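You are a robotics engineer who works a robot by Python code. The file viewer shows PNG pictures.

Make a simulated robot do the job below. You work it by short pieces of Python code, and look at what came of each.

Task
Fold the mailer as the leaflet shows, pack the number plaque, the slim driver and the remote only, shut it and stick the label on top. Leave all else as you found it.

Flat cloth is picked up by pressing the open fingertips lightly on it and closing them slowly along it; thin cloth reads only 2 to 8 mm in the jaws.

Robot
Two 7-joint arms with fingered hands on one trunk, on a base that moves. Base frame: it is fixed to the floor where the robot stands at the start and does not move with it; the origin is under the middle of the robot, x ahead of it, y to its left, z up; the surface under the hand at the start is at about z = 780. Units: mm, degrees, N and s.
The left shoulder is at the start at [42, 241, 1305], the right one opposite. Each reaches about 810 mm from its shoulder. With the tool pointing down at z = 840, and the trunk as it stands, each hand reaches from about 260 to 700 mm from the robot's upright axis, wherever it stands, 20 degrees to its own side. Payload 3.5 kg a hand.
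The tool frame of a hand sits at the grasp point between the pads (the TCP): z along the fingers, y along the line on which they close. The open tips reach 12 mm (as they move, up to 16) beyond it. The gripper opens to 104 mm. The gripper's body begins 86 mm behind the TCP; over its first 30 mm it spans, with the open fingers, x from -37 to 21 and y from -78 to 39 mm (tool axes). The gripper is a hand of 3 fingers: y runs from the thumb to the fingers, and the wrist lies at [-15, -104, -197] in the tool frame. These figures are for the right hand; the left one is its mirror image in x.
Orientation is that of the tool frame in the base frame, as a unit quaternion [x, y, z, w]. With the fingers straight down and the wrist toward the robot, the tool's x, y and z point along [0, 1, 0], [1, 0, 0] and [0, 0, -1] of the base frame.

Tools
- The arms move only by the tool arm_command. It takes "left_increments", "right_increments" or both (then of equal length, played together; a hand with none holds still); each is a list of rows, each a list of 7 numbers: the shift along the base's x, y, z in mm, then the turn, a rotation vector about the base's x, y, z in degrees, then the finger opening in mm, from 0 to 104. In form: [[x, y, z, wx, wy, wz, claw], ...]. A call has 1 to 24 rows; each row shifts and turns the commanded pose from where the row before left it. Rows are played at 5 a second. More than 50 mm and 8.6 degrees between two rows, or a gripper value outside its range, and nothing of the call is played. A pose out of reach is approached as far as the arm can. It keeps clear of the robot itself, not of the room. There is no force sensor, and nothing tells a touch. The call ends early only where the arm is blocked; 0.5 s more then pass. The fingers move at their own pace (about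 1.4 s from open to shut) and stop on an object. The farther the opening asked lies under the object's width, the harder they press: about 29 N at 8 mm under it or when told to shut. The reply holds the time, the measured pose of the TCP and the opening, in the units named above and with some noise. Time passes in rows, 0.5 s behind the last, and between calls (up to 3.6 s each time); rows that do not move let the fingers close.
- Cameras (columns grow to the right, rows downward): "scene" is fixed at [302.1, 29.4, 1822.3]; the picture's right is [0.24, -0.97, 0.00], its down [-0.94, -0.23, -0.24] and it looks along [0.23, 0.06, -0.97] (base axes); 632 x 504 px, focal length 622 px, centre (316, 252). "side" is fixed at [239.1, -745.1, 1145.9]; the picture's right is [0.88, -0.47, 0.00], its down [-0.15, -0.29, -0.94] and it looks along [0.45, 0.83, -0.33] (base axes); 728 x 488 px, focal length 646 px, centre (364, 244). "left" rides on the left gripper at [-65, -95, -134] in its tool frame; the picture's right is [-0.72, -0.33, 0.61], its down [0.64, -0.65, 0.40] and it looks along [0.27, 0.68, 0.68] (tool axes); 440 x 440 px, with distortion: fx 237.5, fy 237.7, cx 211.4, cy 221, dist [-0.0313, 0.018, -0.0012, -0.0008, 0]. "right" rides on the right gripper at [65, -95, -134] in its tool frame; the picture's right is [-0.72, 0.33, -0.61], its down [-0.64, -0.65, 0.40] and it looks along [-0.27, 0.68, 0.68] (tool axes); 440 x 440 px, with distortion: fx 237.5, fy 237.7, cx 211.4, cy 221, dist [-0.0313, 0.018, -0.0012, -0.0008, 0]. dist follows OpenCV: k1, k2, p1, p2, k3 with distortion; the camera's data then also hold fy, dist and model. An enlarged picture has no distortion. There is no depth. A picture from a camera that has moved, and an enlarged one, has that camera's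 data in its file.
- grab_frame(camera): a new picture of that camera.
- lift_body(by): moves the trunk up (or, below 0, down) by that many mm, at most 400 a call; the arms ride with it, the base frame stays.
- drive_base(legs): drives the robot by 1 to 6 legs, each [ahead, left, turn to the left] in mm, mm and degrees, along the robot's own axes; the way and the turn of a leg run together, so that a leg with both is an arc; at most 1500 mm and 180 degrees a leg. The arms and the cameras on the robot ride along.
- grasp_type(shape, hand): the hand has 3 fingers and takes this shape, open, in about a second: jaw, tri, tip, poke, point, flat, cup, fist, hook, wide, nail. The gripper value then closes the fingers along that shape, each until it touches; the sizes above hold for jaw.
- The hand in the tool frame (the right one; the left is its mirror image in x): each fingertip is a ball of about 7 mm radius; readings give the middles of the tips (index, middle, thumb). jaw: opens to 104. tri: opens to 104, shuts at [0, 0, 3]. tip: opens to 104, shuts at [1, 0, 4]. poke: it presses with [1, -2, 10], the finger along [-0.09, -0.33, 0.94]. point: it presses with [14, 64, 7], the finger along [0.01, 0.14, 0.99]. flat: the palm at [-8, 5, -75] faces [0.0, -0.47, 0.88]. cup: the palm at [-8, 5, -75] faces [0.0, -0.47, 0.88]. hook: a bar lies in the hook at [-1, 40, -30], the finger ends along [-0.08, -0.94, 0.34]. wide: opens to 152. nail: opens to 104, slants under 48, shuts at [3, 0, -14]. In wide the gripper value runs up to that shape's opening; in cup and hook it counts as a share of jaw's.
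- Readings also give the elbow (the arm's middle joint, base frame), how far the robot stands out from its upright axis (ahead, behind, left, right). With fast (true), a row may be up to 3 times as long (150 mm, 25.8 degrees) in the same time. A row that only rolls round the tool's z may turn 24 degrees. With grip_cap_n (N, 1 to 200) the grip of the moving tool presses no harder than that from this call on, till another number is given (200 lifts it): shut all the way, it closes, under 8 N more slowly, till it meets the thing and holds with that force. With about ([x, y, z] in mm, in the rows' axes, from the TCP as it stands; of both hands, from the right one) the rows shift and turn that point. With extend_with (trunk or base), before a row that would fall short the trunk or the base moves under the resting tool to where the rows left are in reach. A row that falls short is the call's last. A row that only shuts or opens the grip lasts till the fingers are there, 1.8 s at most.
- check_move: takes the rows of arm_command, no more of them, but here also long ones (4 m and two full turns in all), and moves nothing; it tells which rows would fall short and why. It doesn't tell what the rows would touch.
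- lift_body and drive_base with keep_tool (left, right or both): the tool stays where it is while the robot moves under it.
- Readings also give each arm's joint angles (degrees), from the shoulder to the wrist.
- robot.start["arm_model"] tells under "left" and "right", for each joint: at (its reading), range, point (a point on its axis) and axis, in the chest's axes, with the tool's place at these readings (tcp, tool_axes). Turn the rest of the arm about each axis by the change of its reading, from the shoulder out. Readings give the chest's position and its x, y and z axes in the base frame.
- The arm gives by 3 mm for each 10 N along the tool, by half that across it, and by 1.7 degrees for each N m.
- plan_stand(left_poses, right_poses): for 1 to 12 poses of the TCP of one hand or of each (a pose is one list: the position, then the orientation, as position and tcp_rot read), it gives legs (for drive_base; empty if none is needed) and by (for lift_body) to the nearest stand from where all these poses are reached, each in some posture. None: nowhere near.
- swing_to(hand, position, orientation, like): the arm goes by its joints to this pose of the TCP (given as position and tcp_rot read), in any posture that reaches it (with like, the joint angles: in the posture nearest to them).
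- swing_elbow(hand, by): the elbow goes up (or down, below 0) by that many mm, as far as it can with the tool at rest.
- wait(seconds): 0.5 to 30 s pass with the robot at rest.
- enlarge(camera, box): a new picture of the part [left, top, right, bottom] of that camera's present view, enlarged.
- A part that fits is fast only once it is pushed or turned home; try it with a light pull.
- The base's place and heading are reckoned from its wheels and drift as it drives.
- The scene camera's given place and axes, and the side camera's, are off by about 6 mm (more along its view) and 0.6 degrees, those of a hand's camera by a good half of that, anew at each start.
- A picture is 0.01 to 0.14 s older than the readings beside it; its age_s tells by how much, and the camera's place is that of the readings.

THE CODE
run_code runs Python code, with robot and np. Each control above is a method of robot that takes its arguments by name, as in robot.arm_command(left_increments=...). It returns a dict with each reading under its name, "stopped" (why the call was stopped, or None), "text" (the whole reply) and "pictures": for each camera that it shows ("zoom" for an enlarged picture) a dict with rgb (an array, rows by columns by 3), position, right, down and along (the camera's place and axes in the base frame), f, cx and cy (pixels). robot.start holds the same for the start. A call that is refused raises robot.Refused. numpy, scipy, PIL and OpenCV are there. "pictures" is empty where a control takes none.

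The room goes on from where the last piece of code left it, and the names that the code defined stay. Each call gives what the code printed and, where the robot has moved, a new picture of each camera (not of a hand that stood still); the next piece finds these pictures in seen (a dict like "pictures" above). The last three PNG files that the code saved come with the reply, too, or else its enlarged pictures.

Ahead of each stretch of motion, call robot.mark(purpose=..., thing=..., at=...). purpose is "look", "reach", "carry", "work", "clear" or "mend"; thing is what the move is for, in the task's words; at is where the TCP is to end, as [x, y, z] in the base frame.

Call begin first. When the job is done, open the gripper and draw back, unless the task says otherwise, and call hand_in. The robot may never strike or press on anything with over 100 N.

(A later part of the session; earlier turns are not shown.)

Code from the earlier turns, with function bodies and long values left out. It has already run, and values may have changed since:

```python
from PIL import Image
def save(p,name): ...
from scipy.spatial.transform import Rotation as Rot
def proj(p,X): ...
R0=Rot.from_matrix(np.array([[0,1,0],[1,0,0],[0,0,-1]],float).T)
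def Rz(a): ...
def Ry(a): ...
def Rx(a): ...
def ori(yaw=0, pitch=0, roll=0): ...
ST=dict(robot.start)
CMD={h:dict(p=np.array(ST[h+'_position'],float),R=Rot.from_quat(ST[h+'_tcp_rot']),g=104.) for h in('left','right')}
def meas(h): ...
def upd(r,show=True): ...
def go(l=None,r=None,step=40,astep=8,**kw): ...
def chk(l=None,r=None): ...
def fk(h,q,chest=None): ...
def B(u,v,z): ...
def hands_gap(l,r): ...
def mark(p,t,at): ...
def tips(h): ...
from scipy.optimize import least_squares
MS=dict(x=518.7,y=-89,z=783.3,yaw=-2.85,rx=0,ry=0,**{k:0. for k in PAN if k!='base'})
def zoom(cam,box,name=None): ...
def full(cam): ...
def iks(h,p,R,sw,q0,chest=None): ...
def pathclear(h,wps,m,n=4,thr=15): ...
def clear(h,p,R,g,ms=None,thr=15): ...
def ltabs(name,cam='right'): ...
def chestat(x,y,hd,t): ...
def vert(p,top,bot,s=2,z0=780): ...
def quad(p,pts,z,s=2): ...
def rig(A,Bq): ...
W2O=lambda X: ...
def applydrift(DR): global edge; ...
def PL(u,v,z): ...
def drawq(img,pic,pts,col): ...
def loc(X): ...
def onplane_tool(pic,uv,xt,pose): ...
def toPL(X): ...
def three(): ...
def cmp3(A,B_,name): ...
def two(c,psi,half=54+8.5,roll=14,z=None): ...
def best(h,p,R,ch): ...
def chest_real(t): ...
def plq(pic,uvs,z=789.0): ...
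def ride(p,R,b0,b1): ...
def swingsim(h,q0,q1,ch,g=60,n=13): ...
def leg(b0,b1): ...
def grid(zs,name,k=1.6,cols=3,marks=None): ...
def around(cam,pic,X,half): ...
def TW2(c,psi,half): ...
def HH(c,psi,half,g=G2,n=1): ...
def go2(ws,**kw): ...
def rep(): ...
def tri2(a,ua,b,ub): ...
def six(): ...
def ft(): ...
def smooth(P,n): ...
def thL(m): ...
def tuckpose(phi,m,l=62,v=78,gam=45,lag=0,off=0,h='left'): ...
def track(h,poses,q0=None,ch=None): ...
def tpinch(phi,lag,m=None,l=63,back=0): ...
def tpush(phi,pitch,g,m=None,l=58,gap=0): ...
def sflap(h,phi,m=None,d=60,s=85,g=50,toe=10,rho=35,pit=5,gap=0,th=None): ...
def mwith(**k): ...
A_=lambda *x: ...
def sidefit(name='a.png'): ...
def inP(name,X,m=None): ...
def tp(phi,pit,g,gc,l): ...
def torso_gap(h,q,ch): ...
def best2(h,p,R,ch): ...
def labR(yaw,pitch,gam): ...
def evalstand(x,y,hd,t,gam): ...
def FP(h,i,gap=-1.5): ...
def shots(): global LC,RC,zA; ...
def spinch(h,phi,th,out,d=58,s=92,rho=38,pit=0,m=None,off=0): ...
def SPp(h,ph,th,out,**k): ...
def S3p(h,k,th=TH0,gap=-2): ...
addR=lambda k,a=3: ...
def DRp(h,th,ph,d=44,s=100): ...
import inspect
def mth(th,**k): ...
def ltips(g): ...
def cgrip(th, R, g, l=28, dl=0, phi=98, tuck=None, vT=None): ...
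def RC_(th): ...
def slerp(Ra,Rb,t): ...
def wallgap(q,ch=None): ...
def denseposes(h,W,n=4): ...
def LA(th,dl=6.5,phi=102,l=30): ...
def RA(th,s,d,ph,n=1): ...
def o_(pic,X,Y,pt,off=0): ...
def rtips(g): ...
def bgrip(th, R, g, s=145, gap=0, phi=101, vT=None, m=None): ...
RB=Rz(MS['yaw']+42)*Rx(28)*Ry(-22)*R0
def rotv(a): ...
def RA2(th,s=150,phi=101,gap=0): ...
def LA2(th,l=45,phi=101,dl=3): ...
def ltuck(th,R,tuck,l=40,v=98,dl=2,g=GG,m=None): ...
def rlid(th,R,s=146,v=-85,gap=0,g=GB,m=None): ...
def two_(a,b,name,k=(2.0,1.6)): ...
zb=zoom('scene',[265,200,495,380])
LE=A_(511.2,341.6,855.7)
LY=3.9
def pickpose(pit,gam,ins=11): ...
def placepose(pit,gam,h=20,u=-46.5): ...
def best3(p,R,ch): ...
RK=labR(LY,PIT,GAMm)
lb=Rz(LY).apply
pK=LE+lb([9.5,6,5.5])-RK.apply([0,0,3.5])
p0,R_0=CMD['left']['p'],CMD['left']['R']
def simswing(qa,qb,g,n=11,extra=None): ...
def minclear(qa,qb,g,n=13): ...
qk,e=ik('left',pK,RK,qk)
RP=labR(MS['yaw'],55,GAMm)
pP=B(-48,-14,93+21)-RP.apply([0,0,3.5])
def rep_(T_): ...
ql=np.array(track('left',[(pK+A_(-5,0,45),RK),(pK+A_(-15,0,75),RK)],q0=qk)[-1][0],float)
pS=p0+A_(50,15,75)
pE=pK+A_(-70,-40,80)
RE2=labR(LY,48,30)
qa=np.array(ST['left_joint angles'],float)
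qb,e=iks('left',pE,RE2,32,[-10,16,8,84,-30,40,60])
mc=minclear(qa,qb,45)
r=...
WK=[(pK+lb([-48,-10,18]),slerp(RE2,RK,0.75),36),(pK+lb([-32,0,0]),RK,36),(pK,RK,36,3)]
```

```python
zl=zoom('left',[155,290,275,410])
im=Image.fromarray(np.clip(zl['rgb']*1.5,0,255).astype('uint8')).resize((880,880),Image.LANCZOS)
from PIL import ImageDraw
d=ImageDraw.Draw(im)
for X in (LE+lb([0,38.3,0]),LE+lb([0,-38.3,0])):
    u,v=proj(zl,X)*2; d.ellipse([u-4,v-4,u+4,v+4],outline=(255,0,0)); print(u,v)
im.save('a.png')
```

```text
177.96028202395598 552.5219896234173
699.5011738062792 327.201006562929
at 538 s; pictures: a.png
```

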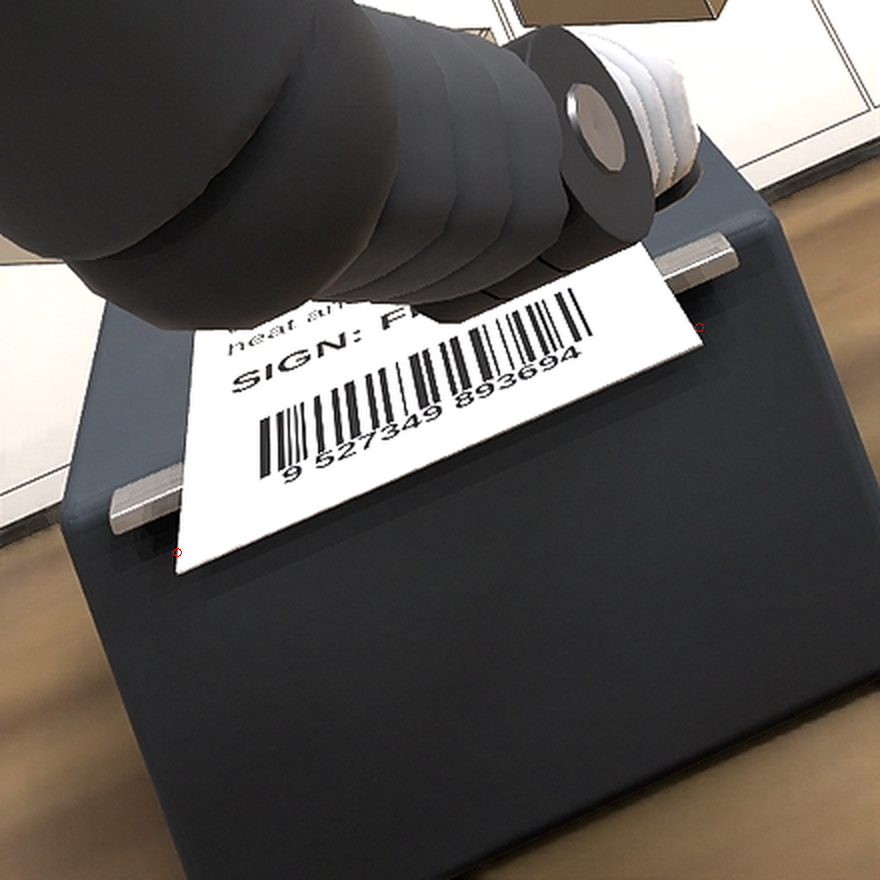

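```python
zl0=zl; pK=pK+lb([-1.5,0,-1.5])
WK=[(pK+lb([-48,-10,18]),slerp(RE2,RK,0.75),38),(pK+lb([-30,0,0]),RK,38),(pK,RK,38,3)]
mark('reach','label',pK)
r=go(l=WK,step=30,astep=6); print(r['left_elbow'],r['stands out'],wallgap(np.array(ST['left_joint angles'])))
print(tips('left'))
zl=zoom('left',[130,150,330,350])
im=Image.fromarray(np.clip(zl['rgb']*1.5,0,255).astype('uint8')).resize((880,880),Image.LANCZOS); d=ImageDraw.Draw(im)
for X in (LE+lb([0,38.3,0]),LE+lb([0,-38.3,0])):
    u,v=proj(zl,X)*2; d.ellipse([u-4,v-4,u+4,v+4],outline=(255,0,0)); print(u,v)
im.save('a.png')
zr=zoom('right',[70,100,180,210]); Image.fromarray(np.clip(zr['rgb']*1.3,0,255).astype('uint8')).resize((880,880),Image.LANCZOS).save('b.png')
```

```text
left t 540.3 [516.2 350.5 861.4] err [-0.15  0.28  0.28] rot [0.1  0.16 0.18] g 39.9 q [  7  15  15  47 -40  66  65]
right t 540.3 [ 415.7 -143.9  897.1] err [-1.01  0.95  0.23] rot [ 0.38 -0.05  0.09] g 73.1 q [  61   60 -108   93   16   23   70]
[136.6, 384.4, 1026.7] [499.0, 240.0, 489.0, 559.0] 65
[array([529.7 , 345.27, 882.81]), array([538.32, 357.93, 878.04]), array([503.1 , 347.7 , 835.72])]
226.796545599236 598.8082368861037
667.2124881642953 465.97979042179463
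at 540 s; pictures: scene, left, side, a.png, b.png
```

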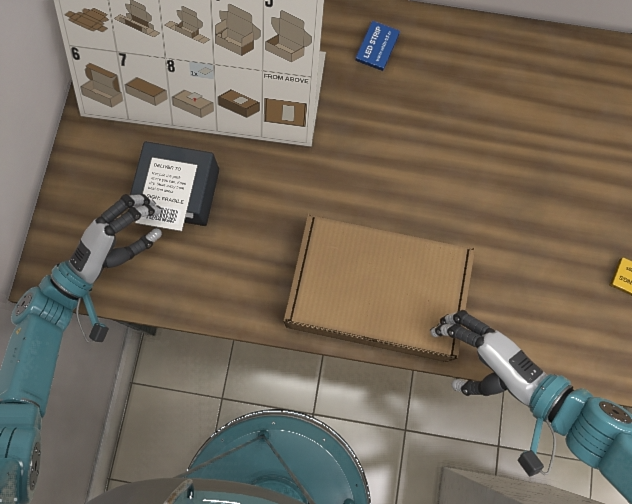

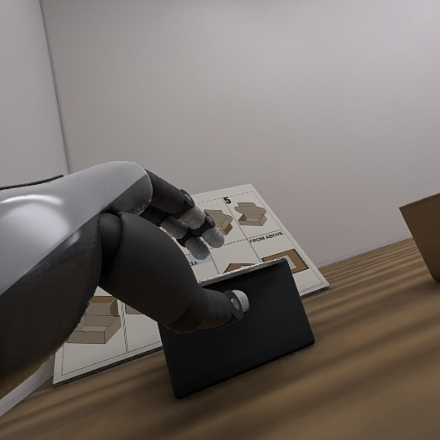

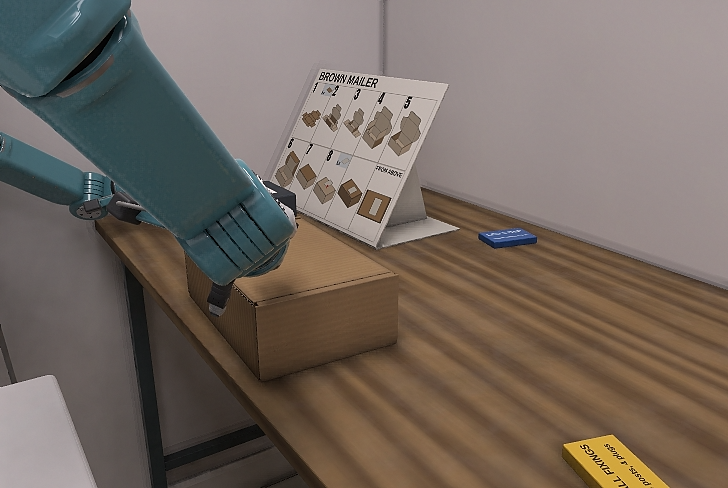

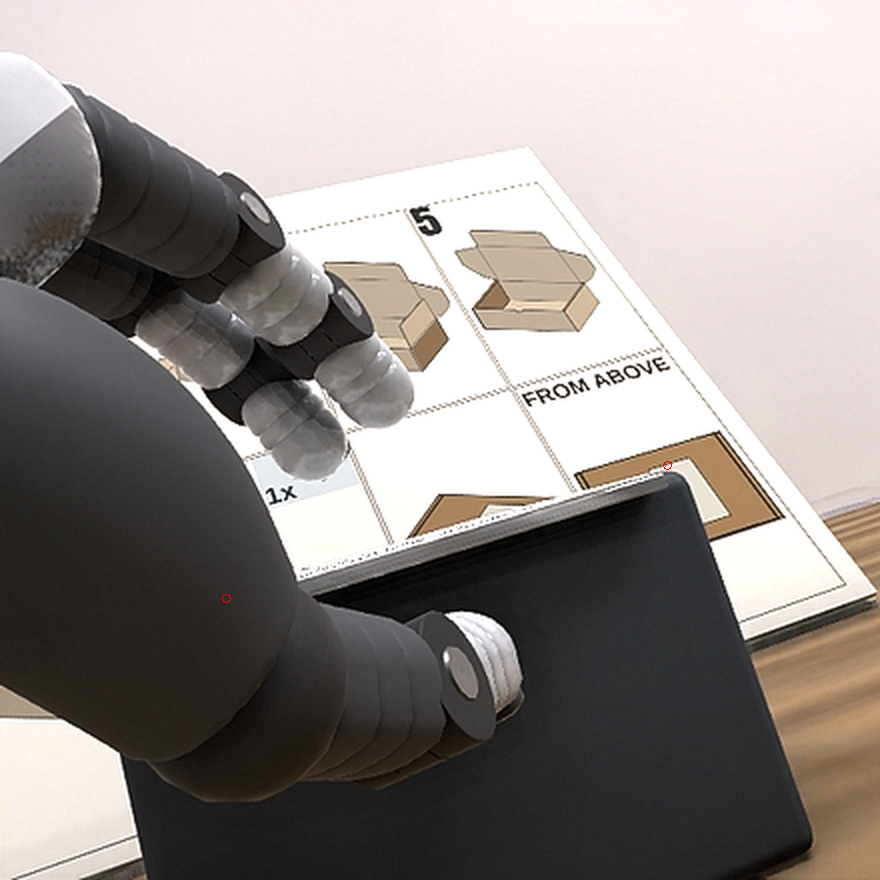

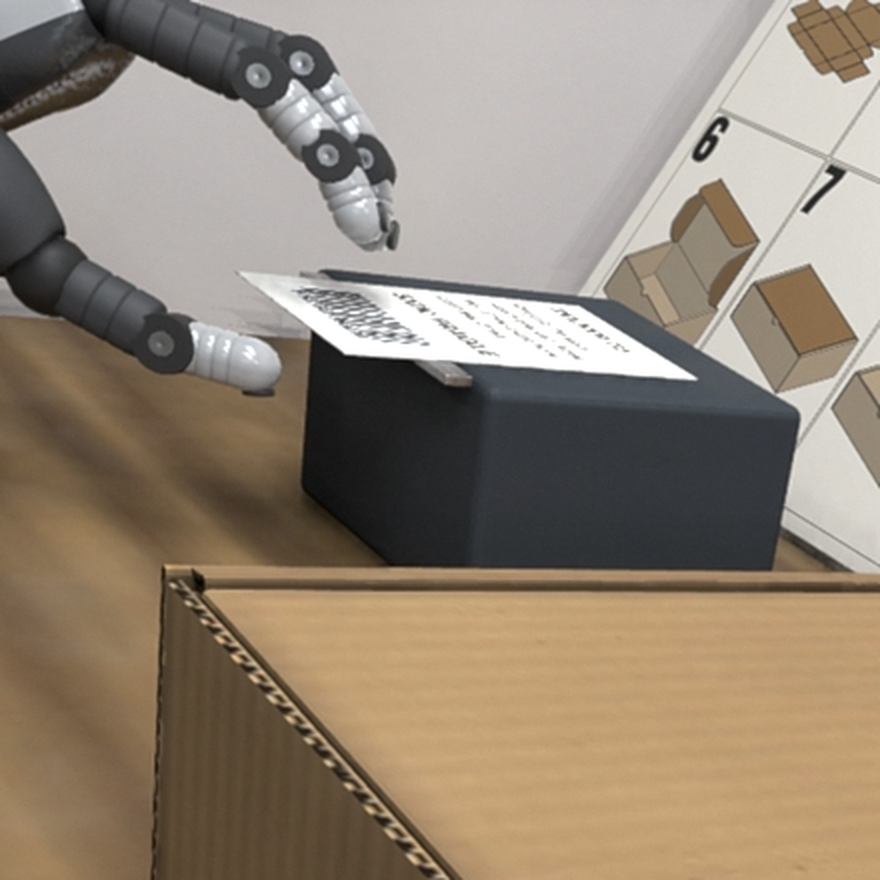

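```python
pK2=pK+lb([2.7,0,0.5])
mark('reach','label',pK2)
r=go(l=[(pK2,RK,22,1),(pK2,RK,0,1),(pK2,RK,0,3)],grip_cap_n=15)
print(tips('left'),ST['left_fingertips'])
zr=zoom('right',[70,100,180,210]); zl=zoom('left',[130,150,330,350]); two_(zl,zr,'a.png',(1.5,1.3))
z3b=zoom('scene',[100,135,235,260]); save(z3b,'b.png')
```

```text
left t 542.7 [518.3 350.5 862.6] err [-0.75  0.1   0.98] rot [ 0.21 -0.19  0.27] g 2.9 q [  7  15  15  46 -40  66  64]
right t 542.7 [ 415.7 -143.9  897.1] err [-1.01  0.95  0.23] rot [ 0.38 -0.05  0.09] g 73.1 q [  61   60 -108   93   16   23   70]
[array([516.85, 345.58, 863.59]), array([530.61, 357.34, 863.88]), array([515.02, 350.31, 853.81])] [[-5.0, -0.1, 1.5], [11.1, 7.8, 4.0], [1.2, -9.2, 1.4]]
at 543 s; pictures: scene, left, side, a.png, b.png
```

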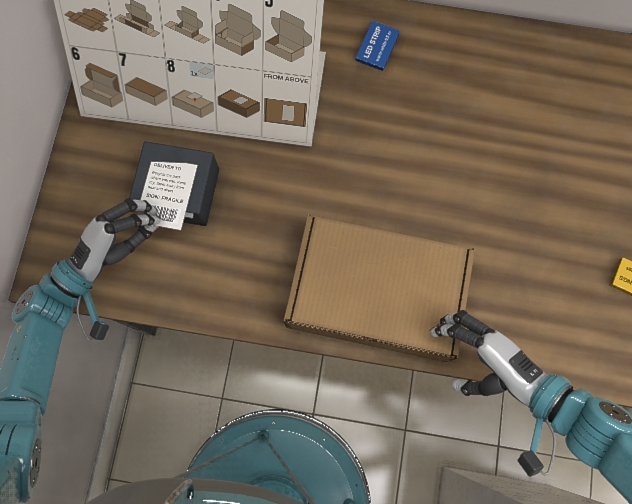

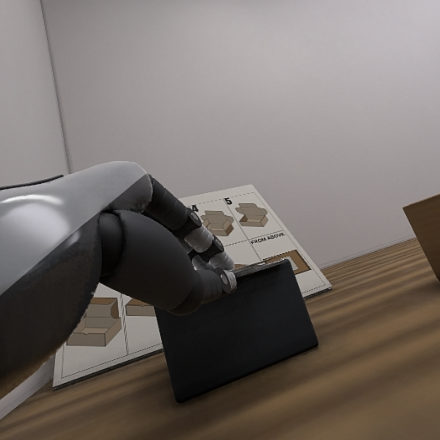

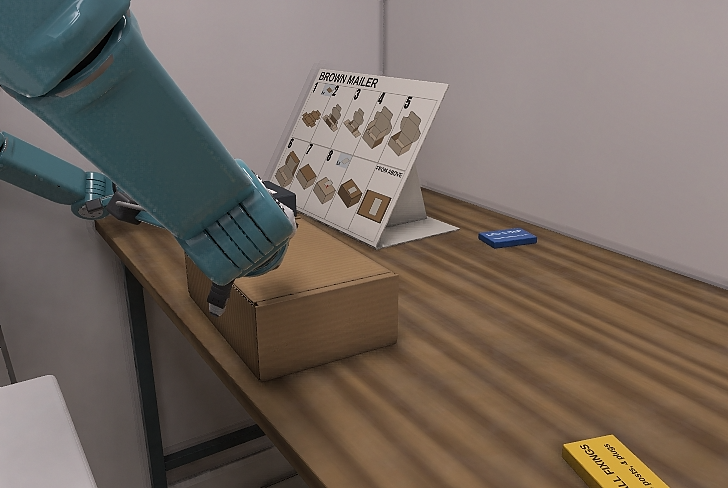

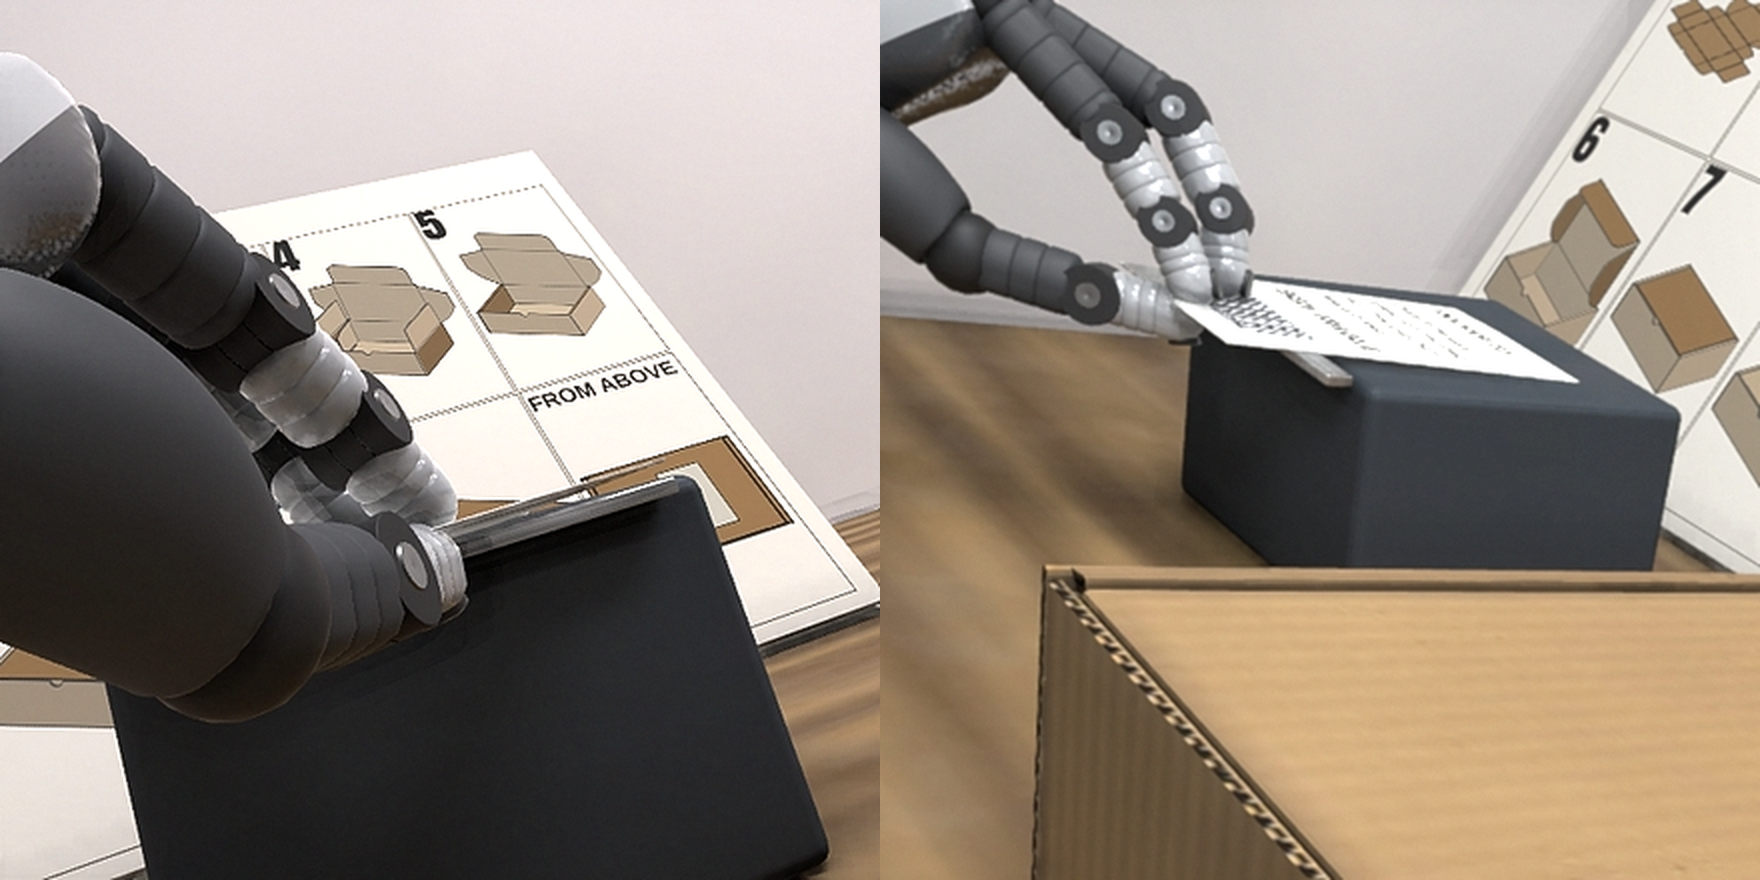

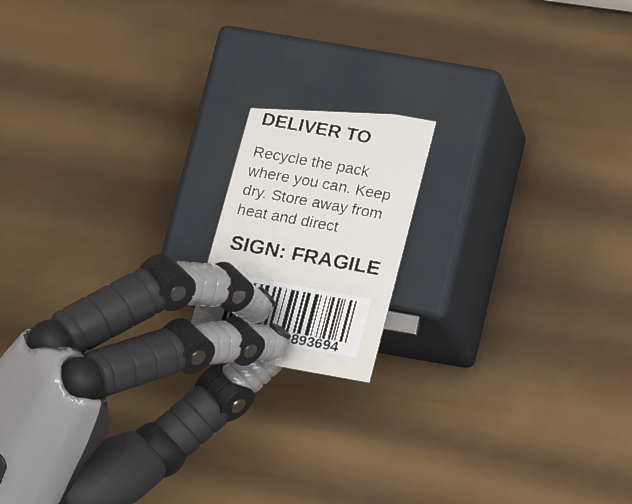

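```python
WL=[(pK2+lb([-3,0,7]),RK,0),(pK2+lb([-8,0,18]),RK,0),(pK2+lb([-14,0,35]),RK,0),(pK2+lb([-20,-3,58]),RK,0),(pK2+lb([-25,-8,85]),RK,0)]
rep_(track('left',[w[:2] for w in WL])[-2:])
mark('carry','label',WL[-1][0])
r=go(l=WL); print(r['left_elbow'],r['stands out'])
print(tips('left'),ST['left_fingertips'])
zr=zoom('right',[50,60,190,200]); zl=zoom('left',[130,150,370,390]); two_(zl,zr,'a.png',(1.5,1.3))
z3b=zoom('scene',[80,135,235,270]); save(z3b,'b.png')
```

```text
([-6, 16, 15, 74, -41, 54, 75], np.float64(0.1), 9, 39) 66 96 [498. 344. 918.] 32
   ([-10, 16, 15, 83, -41, 49, 80], np.float64(0.1), 9, 39) 74 96 [491. 338. 944.] 34
left t 544.8 [495.5 341.3 947.3] err [0.85 0.58 0.68] rot [0.22 0.   0.3 ] g 1.3 q [-10  17  14  83 -40  48  79]
right t 544.8 [ 415.8 -143.8  897.1] err [-0.91  1.05  0.23] rot [ 0.38 -0.05  0.09] g 73.1 q [  61   60 -108   93   16   23   70]
[61.1, 398.3, 1031.6] [467.0, 240.0, 478.0, 559.0]
[array([491.26, 332.59, 948.54]), array([504.78, 348.81, 944.86]), array([492.26, 339.85, 939.47])] [[-9.5, -1.5, 1.7], [11.4, 3.1, 3.0], [-0.1, -8.4, 1.8]]
at 545 s; pictures: scene, left, side, a.png, b.png
```

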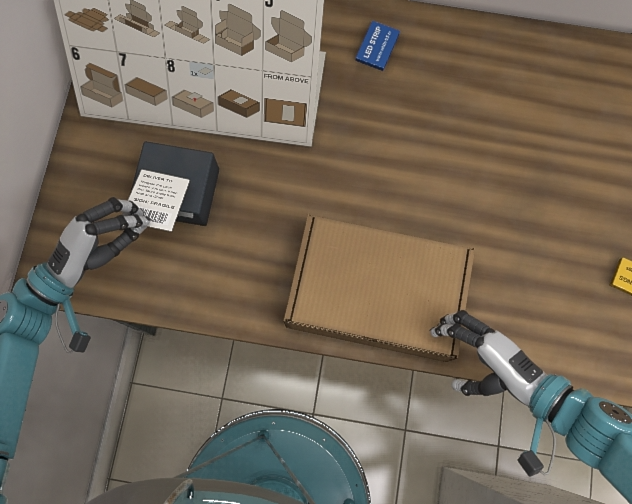

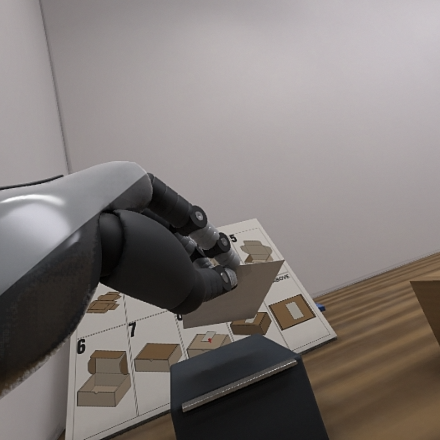

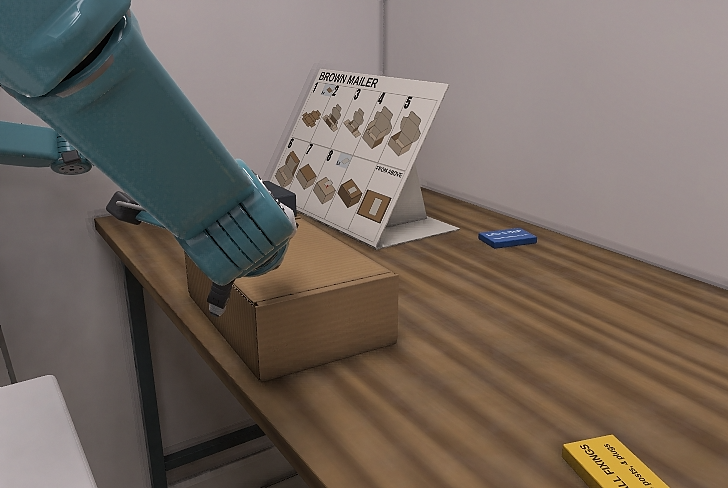

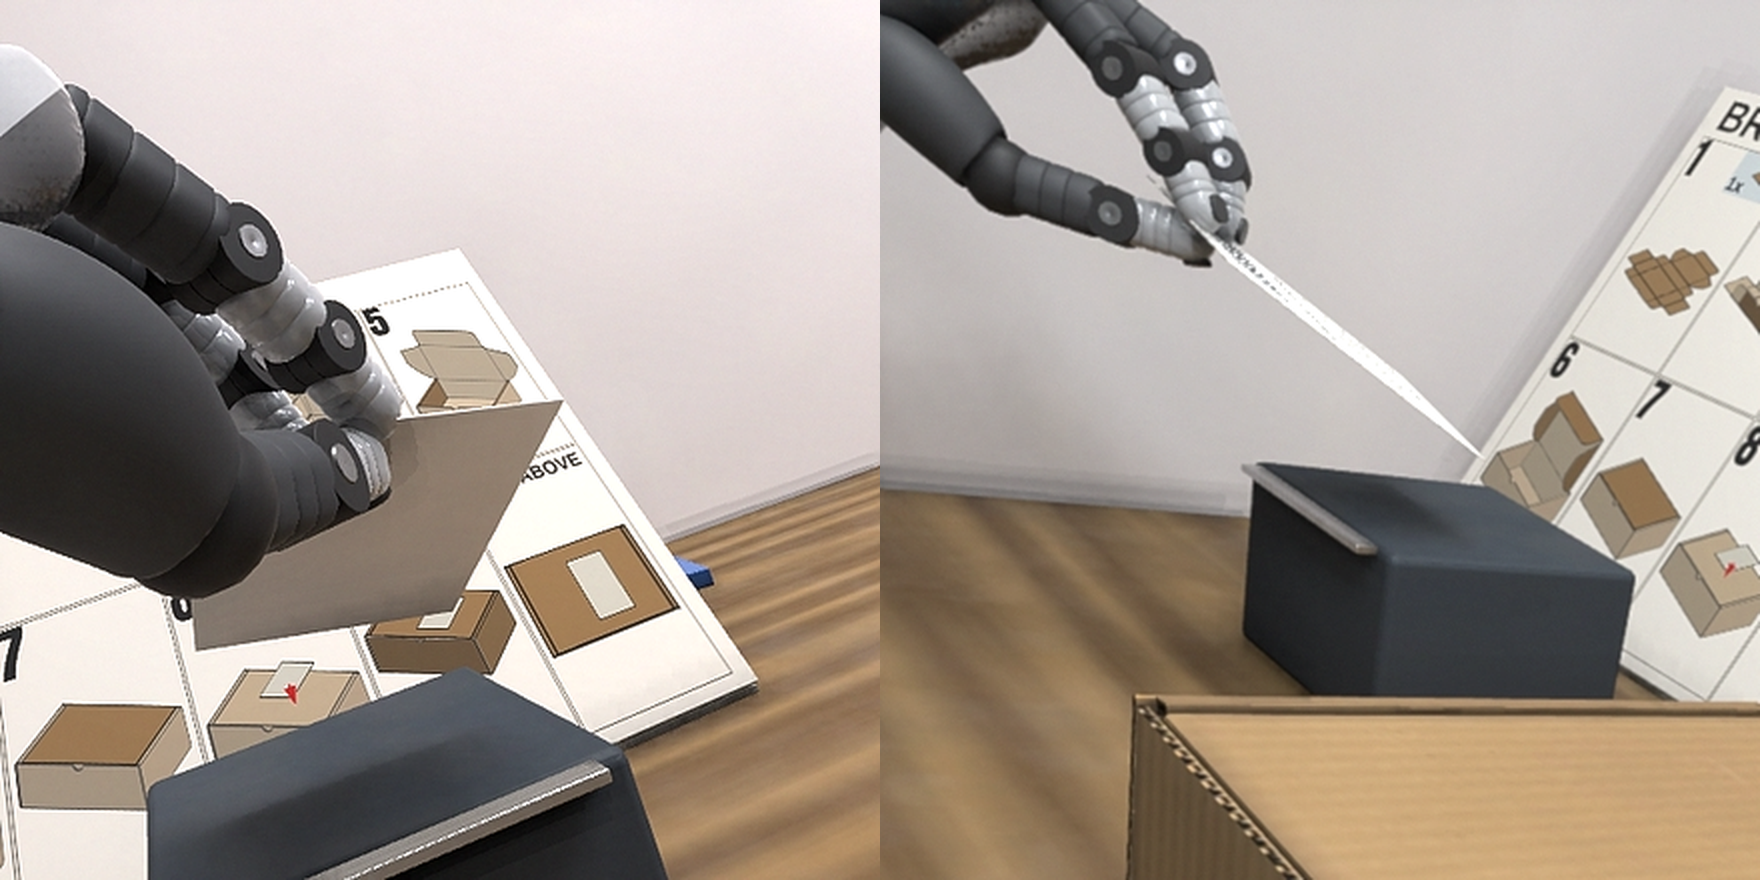

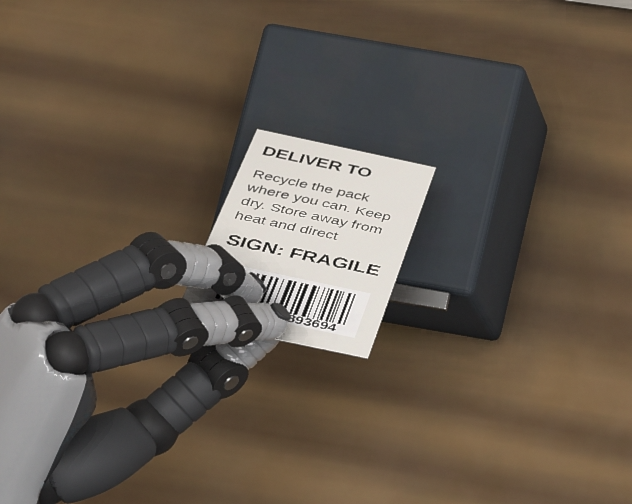

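```python
LW,LL=76.6,114.7
LCn={'fl':A_(LL/2,LW/2,0),'fr':A_(LL/2,-LW/2,0),'nr':A_(-LL/2,-LW/2,0),'nl':A_(-LL/2,LW/2,0)}
def fitlab(obs,p0,R0_):
    def res(x):
        R=Rot.from_rotvec(x[3:]/100)*R0_; r=[]
        for pic,uv,k in obs:
            X=p0+x[:3]+R.apply(LCn[k]); r+=list((proj(pic,X)-uv)*np.linalg.norm(X-pic['position'])/pic['f'])
        return np.array(r)
    s=least_squares(res,np.zeros(6)); R=Rot.from_rotvec(s.x[3:]/100)*R0_
    print('res',np.round(np.linalg.norm(s.fun.reshape(-1,2),axis=1),1)); return p0+s.x[:3],R
ob=[(z3b,(257,129),'fl'),(z3b,(436,168),'fr'),(z3b,(369,358),'nr'),(zl,(281,200.5),'nr'),(zl,(230.5,305.5),'fr'),(zl,(98,325.5),'fl'),(zr,((1483-880)/2,228.5),'fr')]
lp,lR=fitlab(ob,A_(540,335,920),Ry(25))
print(lp,lR.as_euler('ZYX',degrees=True),{k:np.round(lp+lR.apply(c),1) for k,c in LCn.items()})
ph,Rh=meas('left'); LPh=Rh.inv().apply(lp-ph); LRh=Rh.inv()*lR
print([np.round(lR.inv().apply(t-lp),1) for t in tips('left')])
```

```text
res [0.7 0.6 2.6 2.2 3.2 0.5 3.8]
[538.08 338.2  918.07] [ 7.24 27.53  9.34] {'fl': array([586.6, 382.5, 897.1]), 'fr': array([590.4, 306.8, 886.1]), 'nr': array([489.5, 293.9, 939.1]), 'nl': array([485.7, 369.6, 950.1])}
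[array([-55.9,   1.2,   5.1]), array([-40.5,  16. ,   6.6]), array([-50. ,   7. ,  -3.1])]
at 545 s; pictures: none, as the robot has not moved
```

```python
ZL=93.0
def labtarget(pitch,gap,roll=0,du=0,dv=0,dyaw=0):
    R=Rz(MS['yaw']+dyaw)*Ry(pitch)*Rx(roll); far=B(LL/2+du,-20+dv,ZL+gap); return far-R.apply([LL/2,0,0]),R
def handfor(lp,lR):
    Rh=lR*LRh.inv(); return lp-Rh.apply(LPh),Rh
for pit,rl in((27,0),(24,3),(20,3)):
    p,R=handfor(*labtarget(pit,0,rl)); 
    # same hand turn, lowered till the near edge is 19 mm over the lid
    p2=p+A_(-(LL-8)*(np.cos(np.radians(9.5))-np.cos(np.radians(pit))),0,-(LL-8)*(np.sin(np.radians(pit))-np.sin(np.radians(9.5))))
    print(pit,rl,np.round(p),np.round(p2),np.round(np.degrees((R*RK.inv()).as_rotvec())),clear('left',p2,R,6,MS,14))
    for b1 in((39.3,59.6,-2.7),(0,-20,-2.7),(-10,-40,-2.7),(-10,-40,3)):
        ch=chestat(*b1,10); print('   ',b1,best3(p2,R,ch),[(sw,torso_gap('left',iks('left',p2,R,sw,[20,20,-60,74,60,50,0],ch)[0],ch)) for sw in(30,45,60)])
p,R=handfor(*labtarget(24,0,3))
chk(l=[(A_(485,200,985),slerp(RK,R,0.4),0),(p+A_(0,40,50),R,0),(p,R,0),(p+A_(-8,0,-26),R,0)]);
```

```text
27 0 [468. -38. 927.] [458. -38. 896.] [-8. -1. -1.] lid/t1-4 front/t1-5 tuck/t1-5 lid/t3-6 lid/t2-6 tuck/t2-9 front/t2+9
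    (39.3, 59.6, -2.7) (19, 26, 32, 241, 75, [38, 3, -114, 58, 103, 81, -15]) [(30, -11), (45, 5), (60, 19)]
    (0, -20, -2.7) (39, 39, 69, 247, 75, [35, 16, -99, 63, 88, 72, -9]) [(30, 24), (45, 42), (60, 58)]
    (-10, -40, -2.7) (42, 42, 79, 252, 75, [34, 19, -95, 63, 84, 69, -6]) [(30, 33), (45, 51), (60, 68)]
    (-10, -40, 3) (36, 36, 73, 262, 75, [36, 13, -98, 57, 83, 67, -2]) [(30, 25), (45, 44), (60, 60)]
24 3 [465. -38. 922.] [458. -38. 896.] [-5. -4. -2.] lid/t1-3 front/t1-4 tuck/t1-5 lid/t3-6 lid/t2-6 front/t2-9 tuck/t2+9
    (39.3, 59.6, -2.7) (20, 27, 34, 238, 75, [38, 4, -113, 57, 99, 80, -17]) [(30, -8), (45, 7), (60, 21)]
    (0, -20, -2.7) (40, 40, 72, 246, 75, [35, 17, -98, 62, 84, 71, -10]) [(30, 27), (45, 45), (60, 60)]
    (-10, -40, -2.7) (42, 42, 83, 252, 75, [33, 19, -94, 62, 80, 68, -7]) [(30, 35), (45, 53), (60, 70)]
    (-10, -40, 3) (36, 36, 75, 262, 75, [36, 13, -97, 56, 79, 66, -3]) [(30, 26), (45, 46), (60, 62)]
20 3 [462. -39. 915.] [457. -39. 896.] [-5. -8. -2.] table/wrist -1 lid/t1-0 front/t1-1 tuck/t1-1 lid/t2-3 lid/t3-6 front/t2-6
    (39.3, 59.6, -2.7) (17, 25, 28, 248, 75, [37, 2, -113, 51, 95, 82, -15]) [(30, -12), (45, 5), (60, 17)]
    (0, -20, -2.7) (37, 37, 68, 258, 75, [34, 14, -98, 56, 80, 74, -8]) [(30, 25), (45, 42), (60, 56)]
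    (-10, -40, -2.7) (40, 40, 78, 264, 75, [33, 17, -93, 56, 76, 72, -5]) [(30, 32), (45, 51), (60, 66)]
    (-10, -40, 3) (33, 33, 69, 276, 75, [35, 10, -97, 49, 75, 70, 0]) [(30, 22), (45, 40), (60, 56)]
every row is in reach
left fingertips at the last pose, as now bent (base frame): [[454.0, -46.0, 898.0], [468.0, -32.0, 894.0], [455.0, -40.0, 887.0]]
at 545 s; pictures: scene, side
```

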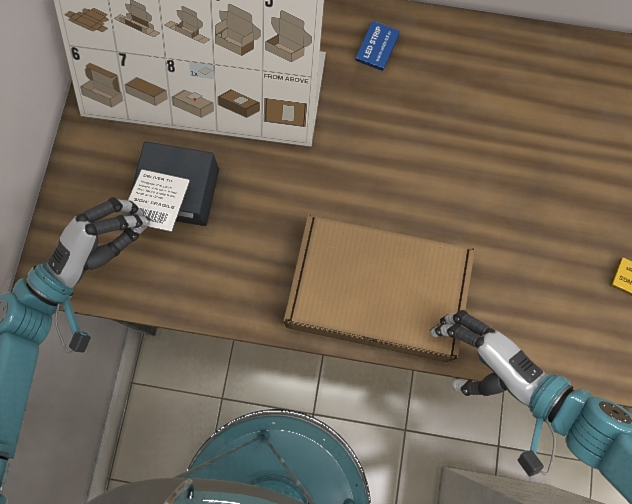

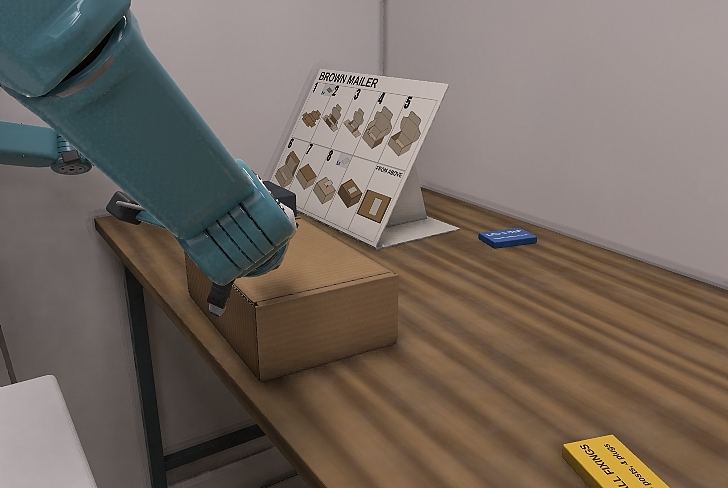

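```python
pT,RT_=handfor(*labtarget(25,0,2)); print(pT)
WC=[(A_(488,290,985),slerp(RK,RT_,0.15),0),(A_(482,150,985),slerp(RK,RT_,0.6),0),(pT+A_(2,40,35),RT_,0),(pT+A_(0,0,14),RT_,0,3)]
for w in WC:
    lp_w=w[0]+w[1].apply(LPh); lR_w=w[1]*LRh; print(np.round(w[0]),round(min((lp_w+lR_w.apply(c))[2] for c in LCn.values())),clear('left',*w[:3],MS,20))
chk(l=WC+[(pT,RT_,0),(pT+A_(-8,0,-24),RT_,0),(pT+A_(-30,6,-22),RT_,14),(pT+A_(-45,60,0),RT_,30)])
for yw,pt,rl in((45,0,10),(45,5,20),(30,0,15),(60,0,10)):
    R=Rz(yw)*Rx(rl)*Ry(-pt)*R0; p=B(42,-20,ZL+11)
    print(yw,pt,rl,np.round(np.degrees((R*RB.inv()).magnitude())),track('right',[(B(30,-100,ZL+45),R),(p,R),(B(-45,-20,ZL+11),R)]),hands_gap((pT+A_(-8,0,-24),RT_,0),(p,R,2)))
```

```text
[466.2  -38.31 923.56]
[488. 290. 985.] 925 
[482. 150. 985.] 929 
[468.   2. 959.] 907 
[466. -38. 938.] 886 
every row is in reach
left fingertips at the last pose, as now bent (base frame): [[417.0, 14.0, 926.0], [431.0, 29.0, 922.0], [418.0, 20.0, 915.0]]
45 0 10 28.0 [([99, 29, -145, 81, 6, 13, 104], np.float64(8.0), 10, 2), ([92, 16, -143, 73, 9, 8, 107], np.float64(0.0), 4, 4), ([93, 27, -141, 97, 5, -9, 103], np.float64(0.1), 9, 6)] (58, 3, 7)
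45 5 20 18.0 [([91, 34, -137, 73, 8, 24, 101], np.float64(0.2), 10, 10), ([84, 22, -134, 66, 10, 19, 103], np.float64(0.0), 4, 13), ([84, 35, -131, 92, 7, 2, 97], np.float64(0.1), 10, 16)] (60, 3, 7)
30 0 15 26.0 [([99, 31, -145, 86, 21, 4, 102], np.float64(0.1), 9, 2), ([91, 20, -140, 78, 23, -2, 104], np.float64(0.0), 4, 7), ([87, 33, -132, 101, 14, -19, 100], np.float64(0.1), 8, 15)] (56, 3, 7)
60 0 10 34.0 [([96, 27, -143, 71, -1, 29, 99], np.float64(0.2), 9, 4), ([89, 15, -141, 62, 1, 25, 103], np.float64(0.0), 4, 6), ([94, 24, -142, 90, -1, 6, 100], np.float64(0.2), 11, 5)] (61, 3, 7)
at 545 s; pictures: scene, side
```

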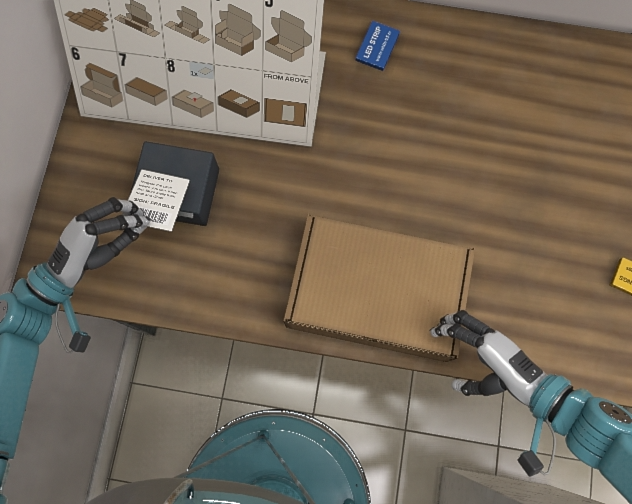

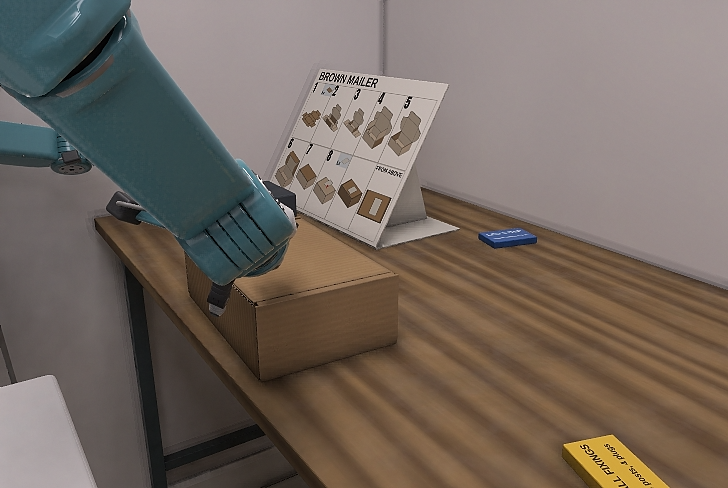

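```python
RQ=Rz(45)*Rx(20)*Ry(-10)*R0
pr=CMD['right']['p']
WR=[(pr+A_(18,-2,26),slerp(RB,RQ,0.3),45,2),(B(32,-112,ZL+45),RQ,3,4)]
pathclear('right',WR,MS,n=4,thr=8)
mark('carry','label',WC[-1][0])
r=go(l=WC[:2],r=WR,step=35,grip_cap_n=15); print(r['left_elbow'],r['stands out'],ST['left_fingertips'])
r=go(l=WC[2:],step=35); print(r['left_elbow'],r['stands out'],ST['left_fingertips'])
def labshots():
    global zb,zl,zr
    zb=zoom('scene',[265,200,495,380]); zl=zoom('left',[130,170,350,390]); zr=full('right')
    ph,Rh=meas('left'); lp_=ph+Rh.apply(LPh); lR_=Rh*LRh
    ims=[]
    for P,k in((zb,1.0),(zl,1.5),(zr,1.4)):
        im=Image.fromarray(np.clip(P['rgb']*k,0,255).astype('uint8')); im=im.resize((im.width*2,im.height*2),Image.LANCZOS); d=ImageDraw.Draw(im)
        T=[tuple(proj(P,B(a*LL/2,-20+b*LW/2,ZL))*2) for a,b in((1,1),(1,-1),(-1,-1),(-1,1),(1,1))]; d.line(T,fill=(0,200,255),width=1)
        for c in LCn.values():
            u,v=proj(P,lp_+lR_.apply(c))*2; d.ellipse([u-3,v-3,u+3,v+3],outline=(255,0,0))
        ims.append(im)
    ims[0].save('a.png'); I=Image.new('RGB',(1760,880)); I.paste(ims[1],(0,0)); I.paste(ims[2],(880,0)); I.save('b.png')
labshots()
```

```text
left t 546.7 [482.1 149.9 984. ] err [ 0.1 -0.1 -1. ] rot [ 0.3  -0.03  0.3 ] g 1.3 q [-14   4  -6 100 -40  28  65]
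right t 546.7 [ 540.3 -135.2  918.9] err [0.41 1.81 0.9 ] rot [0.2  0.29 0.06] g 16.9 q [  87   38 -131   73    8   25   96]
[29.5, 318.9, 1017.7] [567.0, 240.0, 309.0, 486.0] [[-7.3, -0.3, 2.7], [10.1, 4.2, 3.3], [-0.1, -8.4, 1.8]]
left t 550.8 [465.8 -37.7 938. ] err [-0.4   0.61  0.44] rot [-0.01  0.    0.08] g 0.4 q [ 14   7 -63  72  58  48 -19]
right t 550.8 [ 540.2 -135.2  919.1] err [0.31 1.81 1.1 ] rot [0.26 0.14 0.03] g 1.9 q [  87   38 -131   73    8   25   96]
[155.1, 307.4, 1019.3] [566.0, 240.0, 328.0, 486.0] [[-1.9, 1.6, 3.1], [11.5, 3.5, 3.3], [-0.1, -8.4, 1.8]]
at 551 s; pictures: scene, right, left, side, a.png, b.png
```

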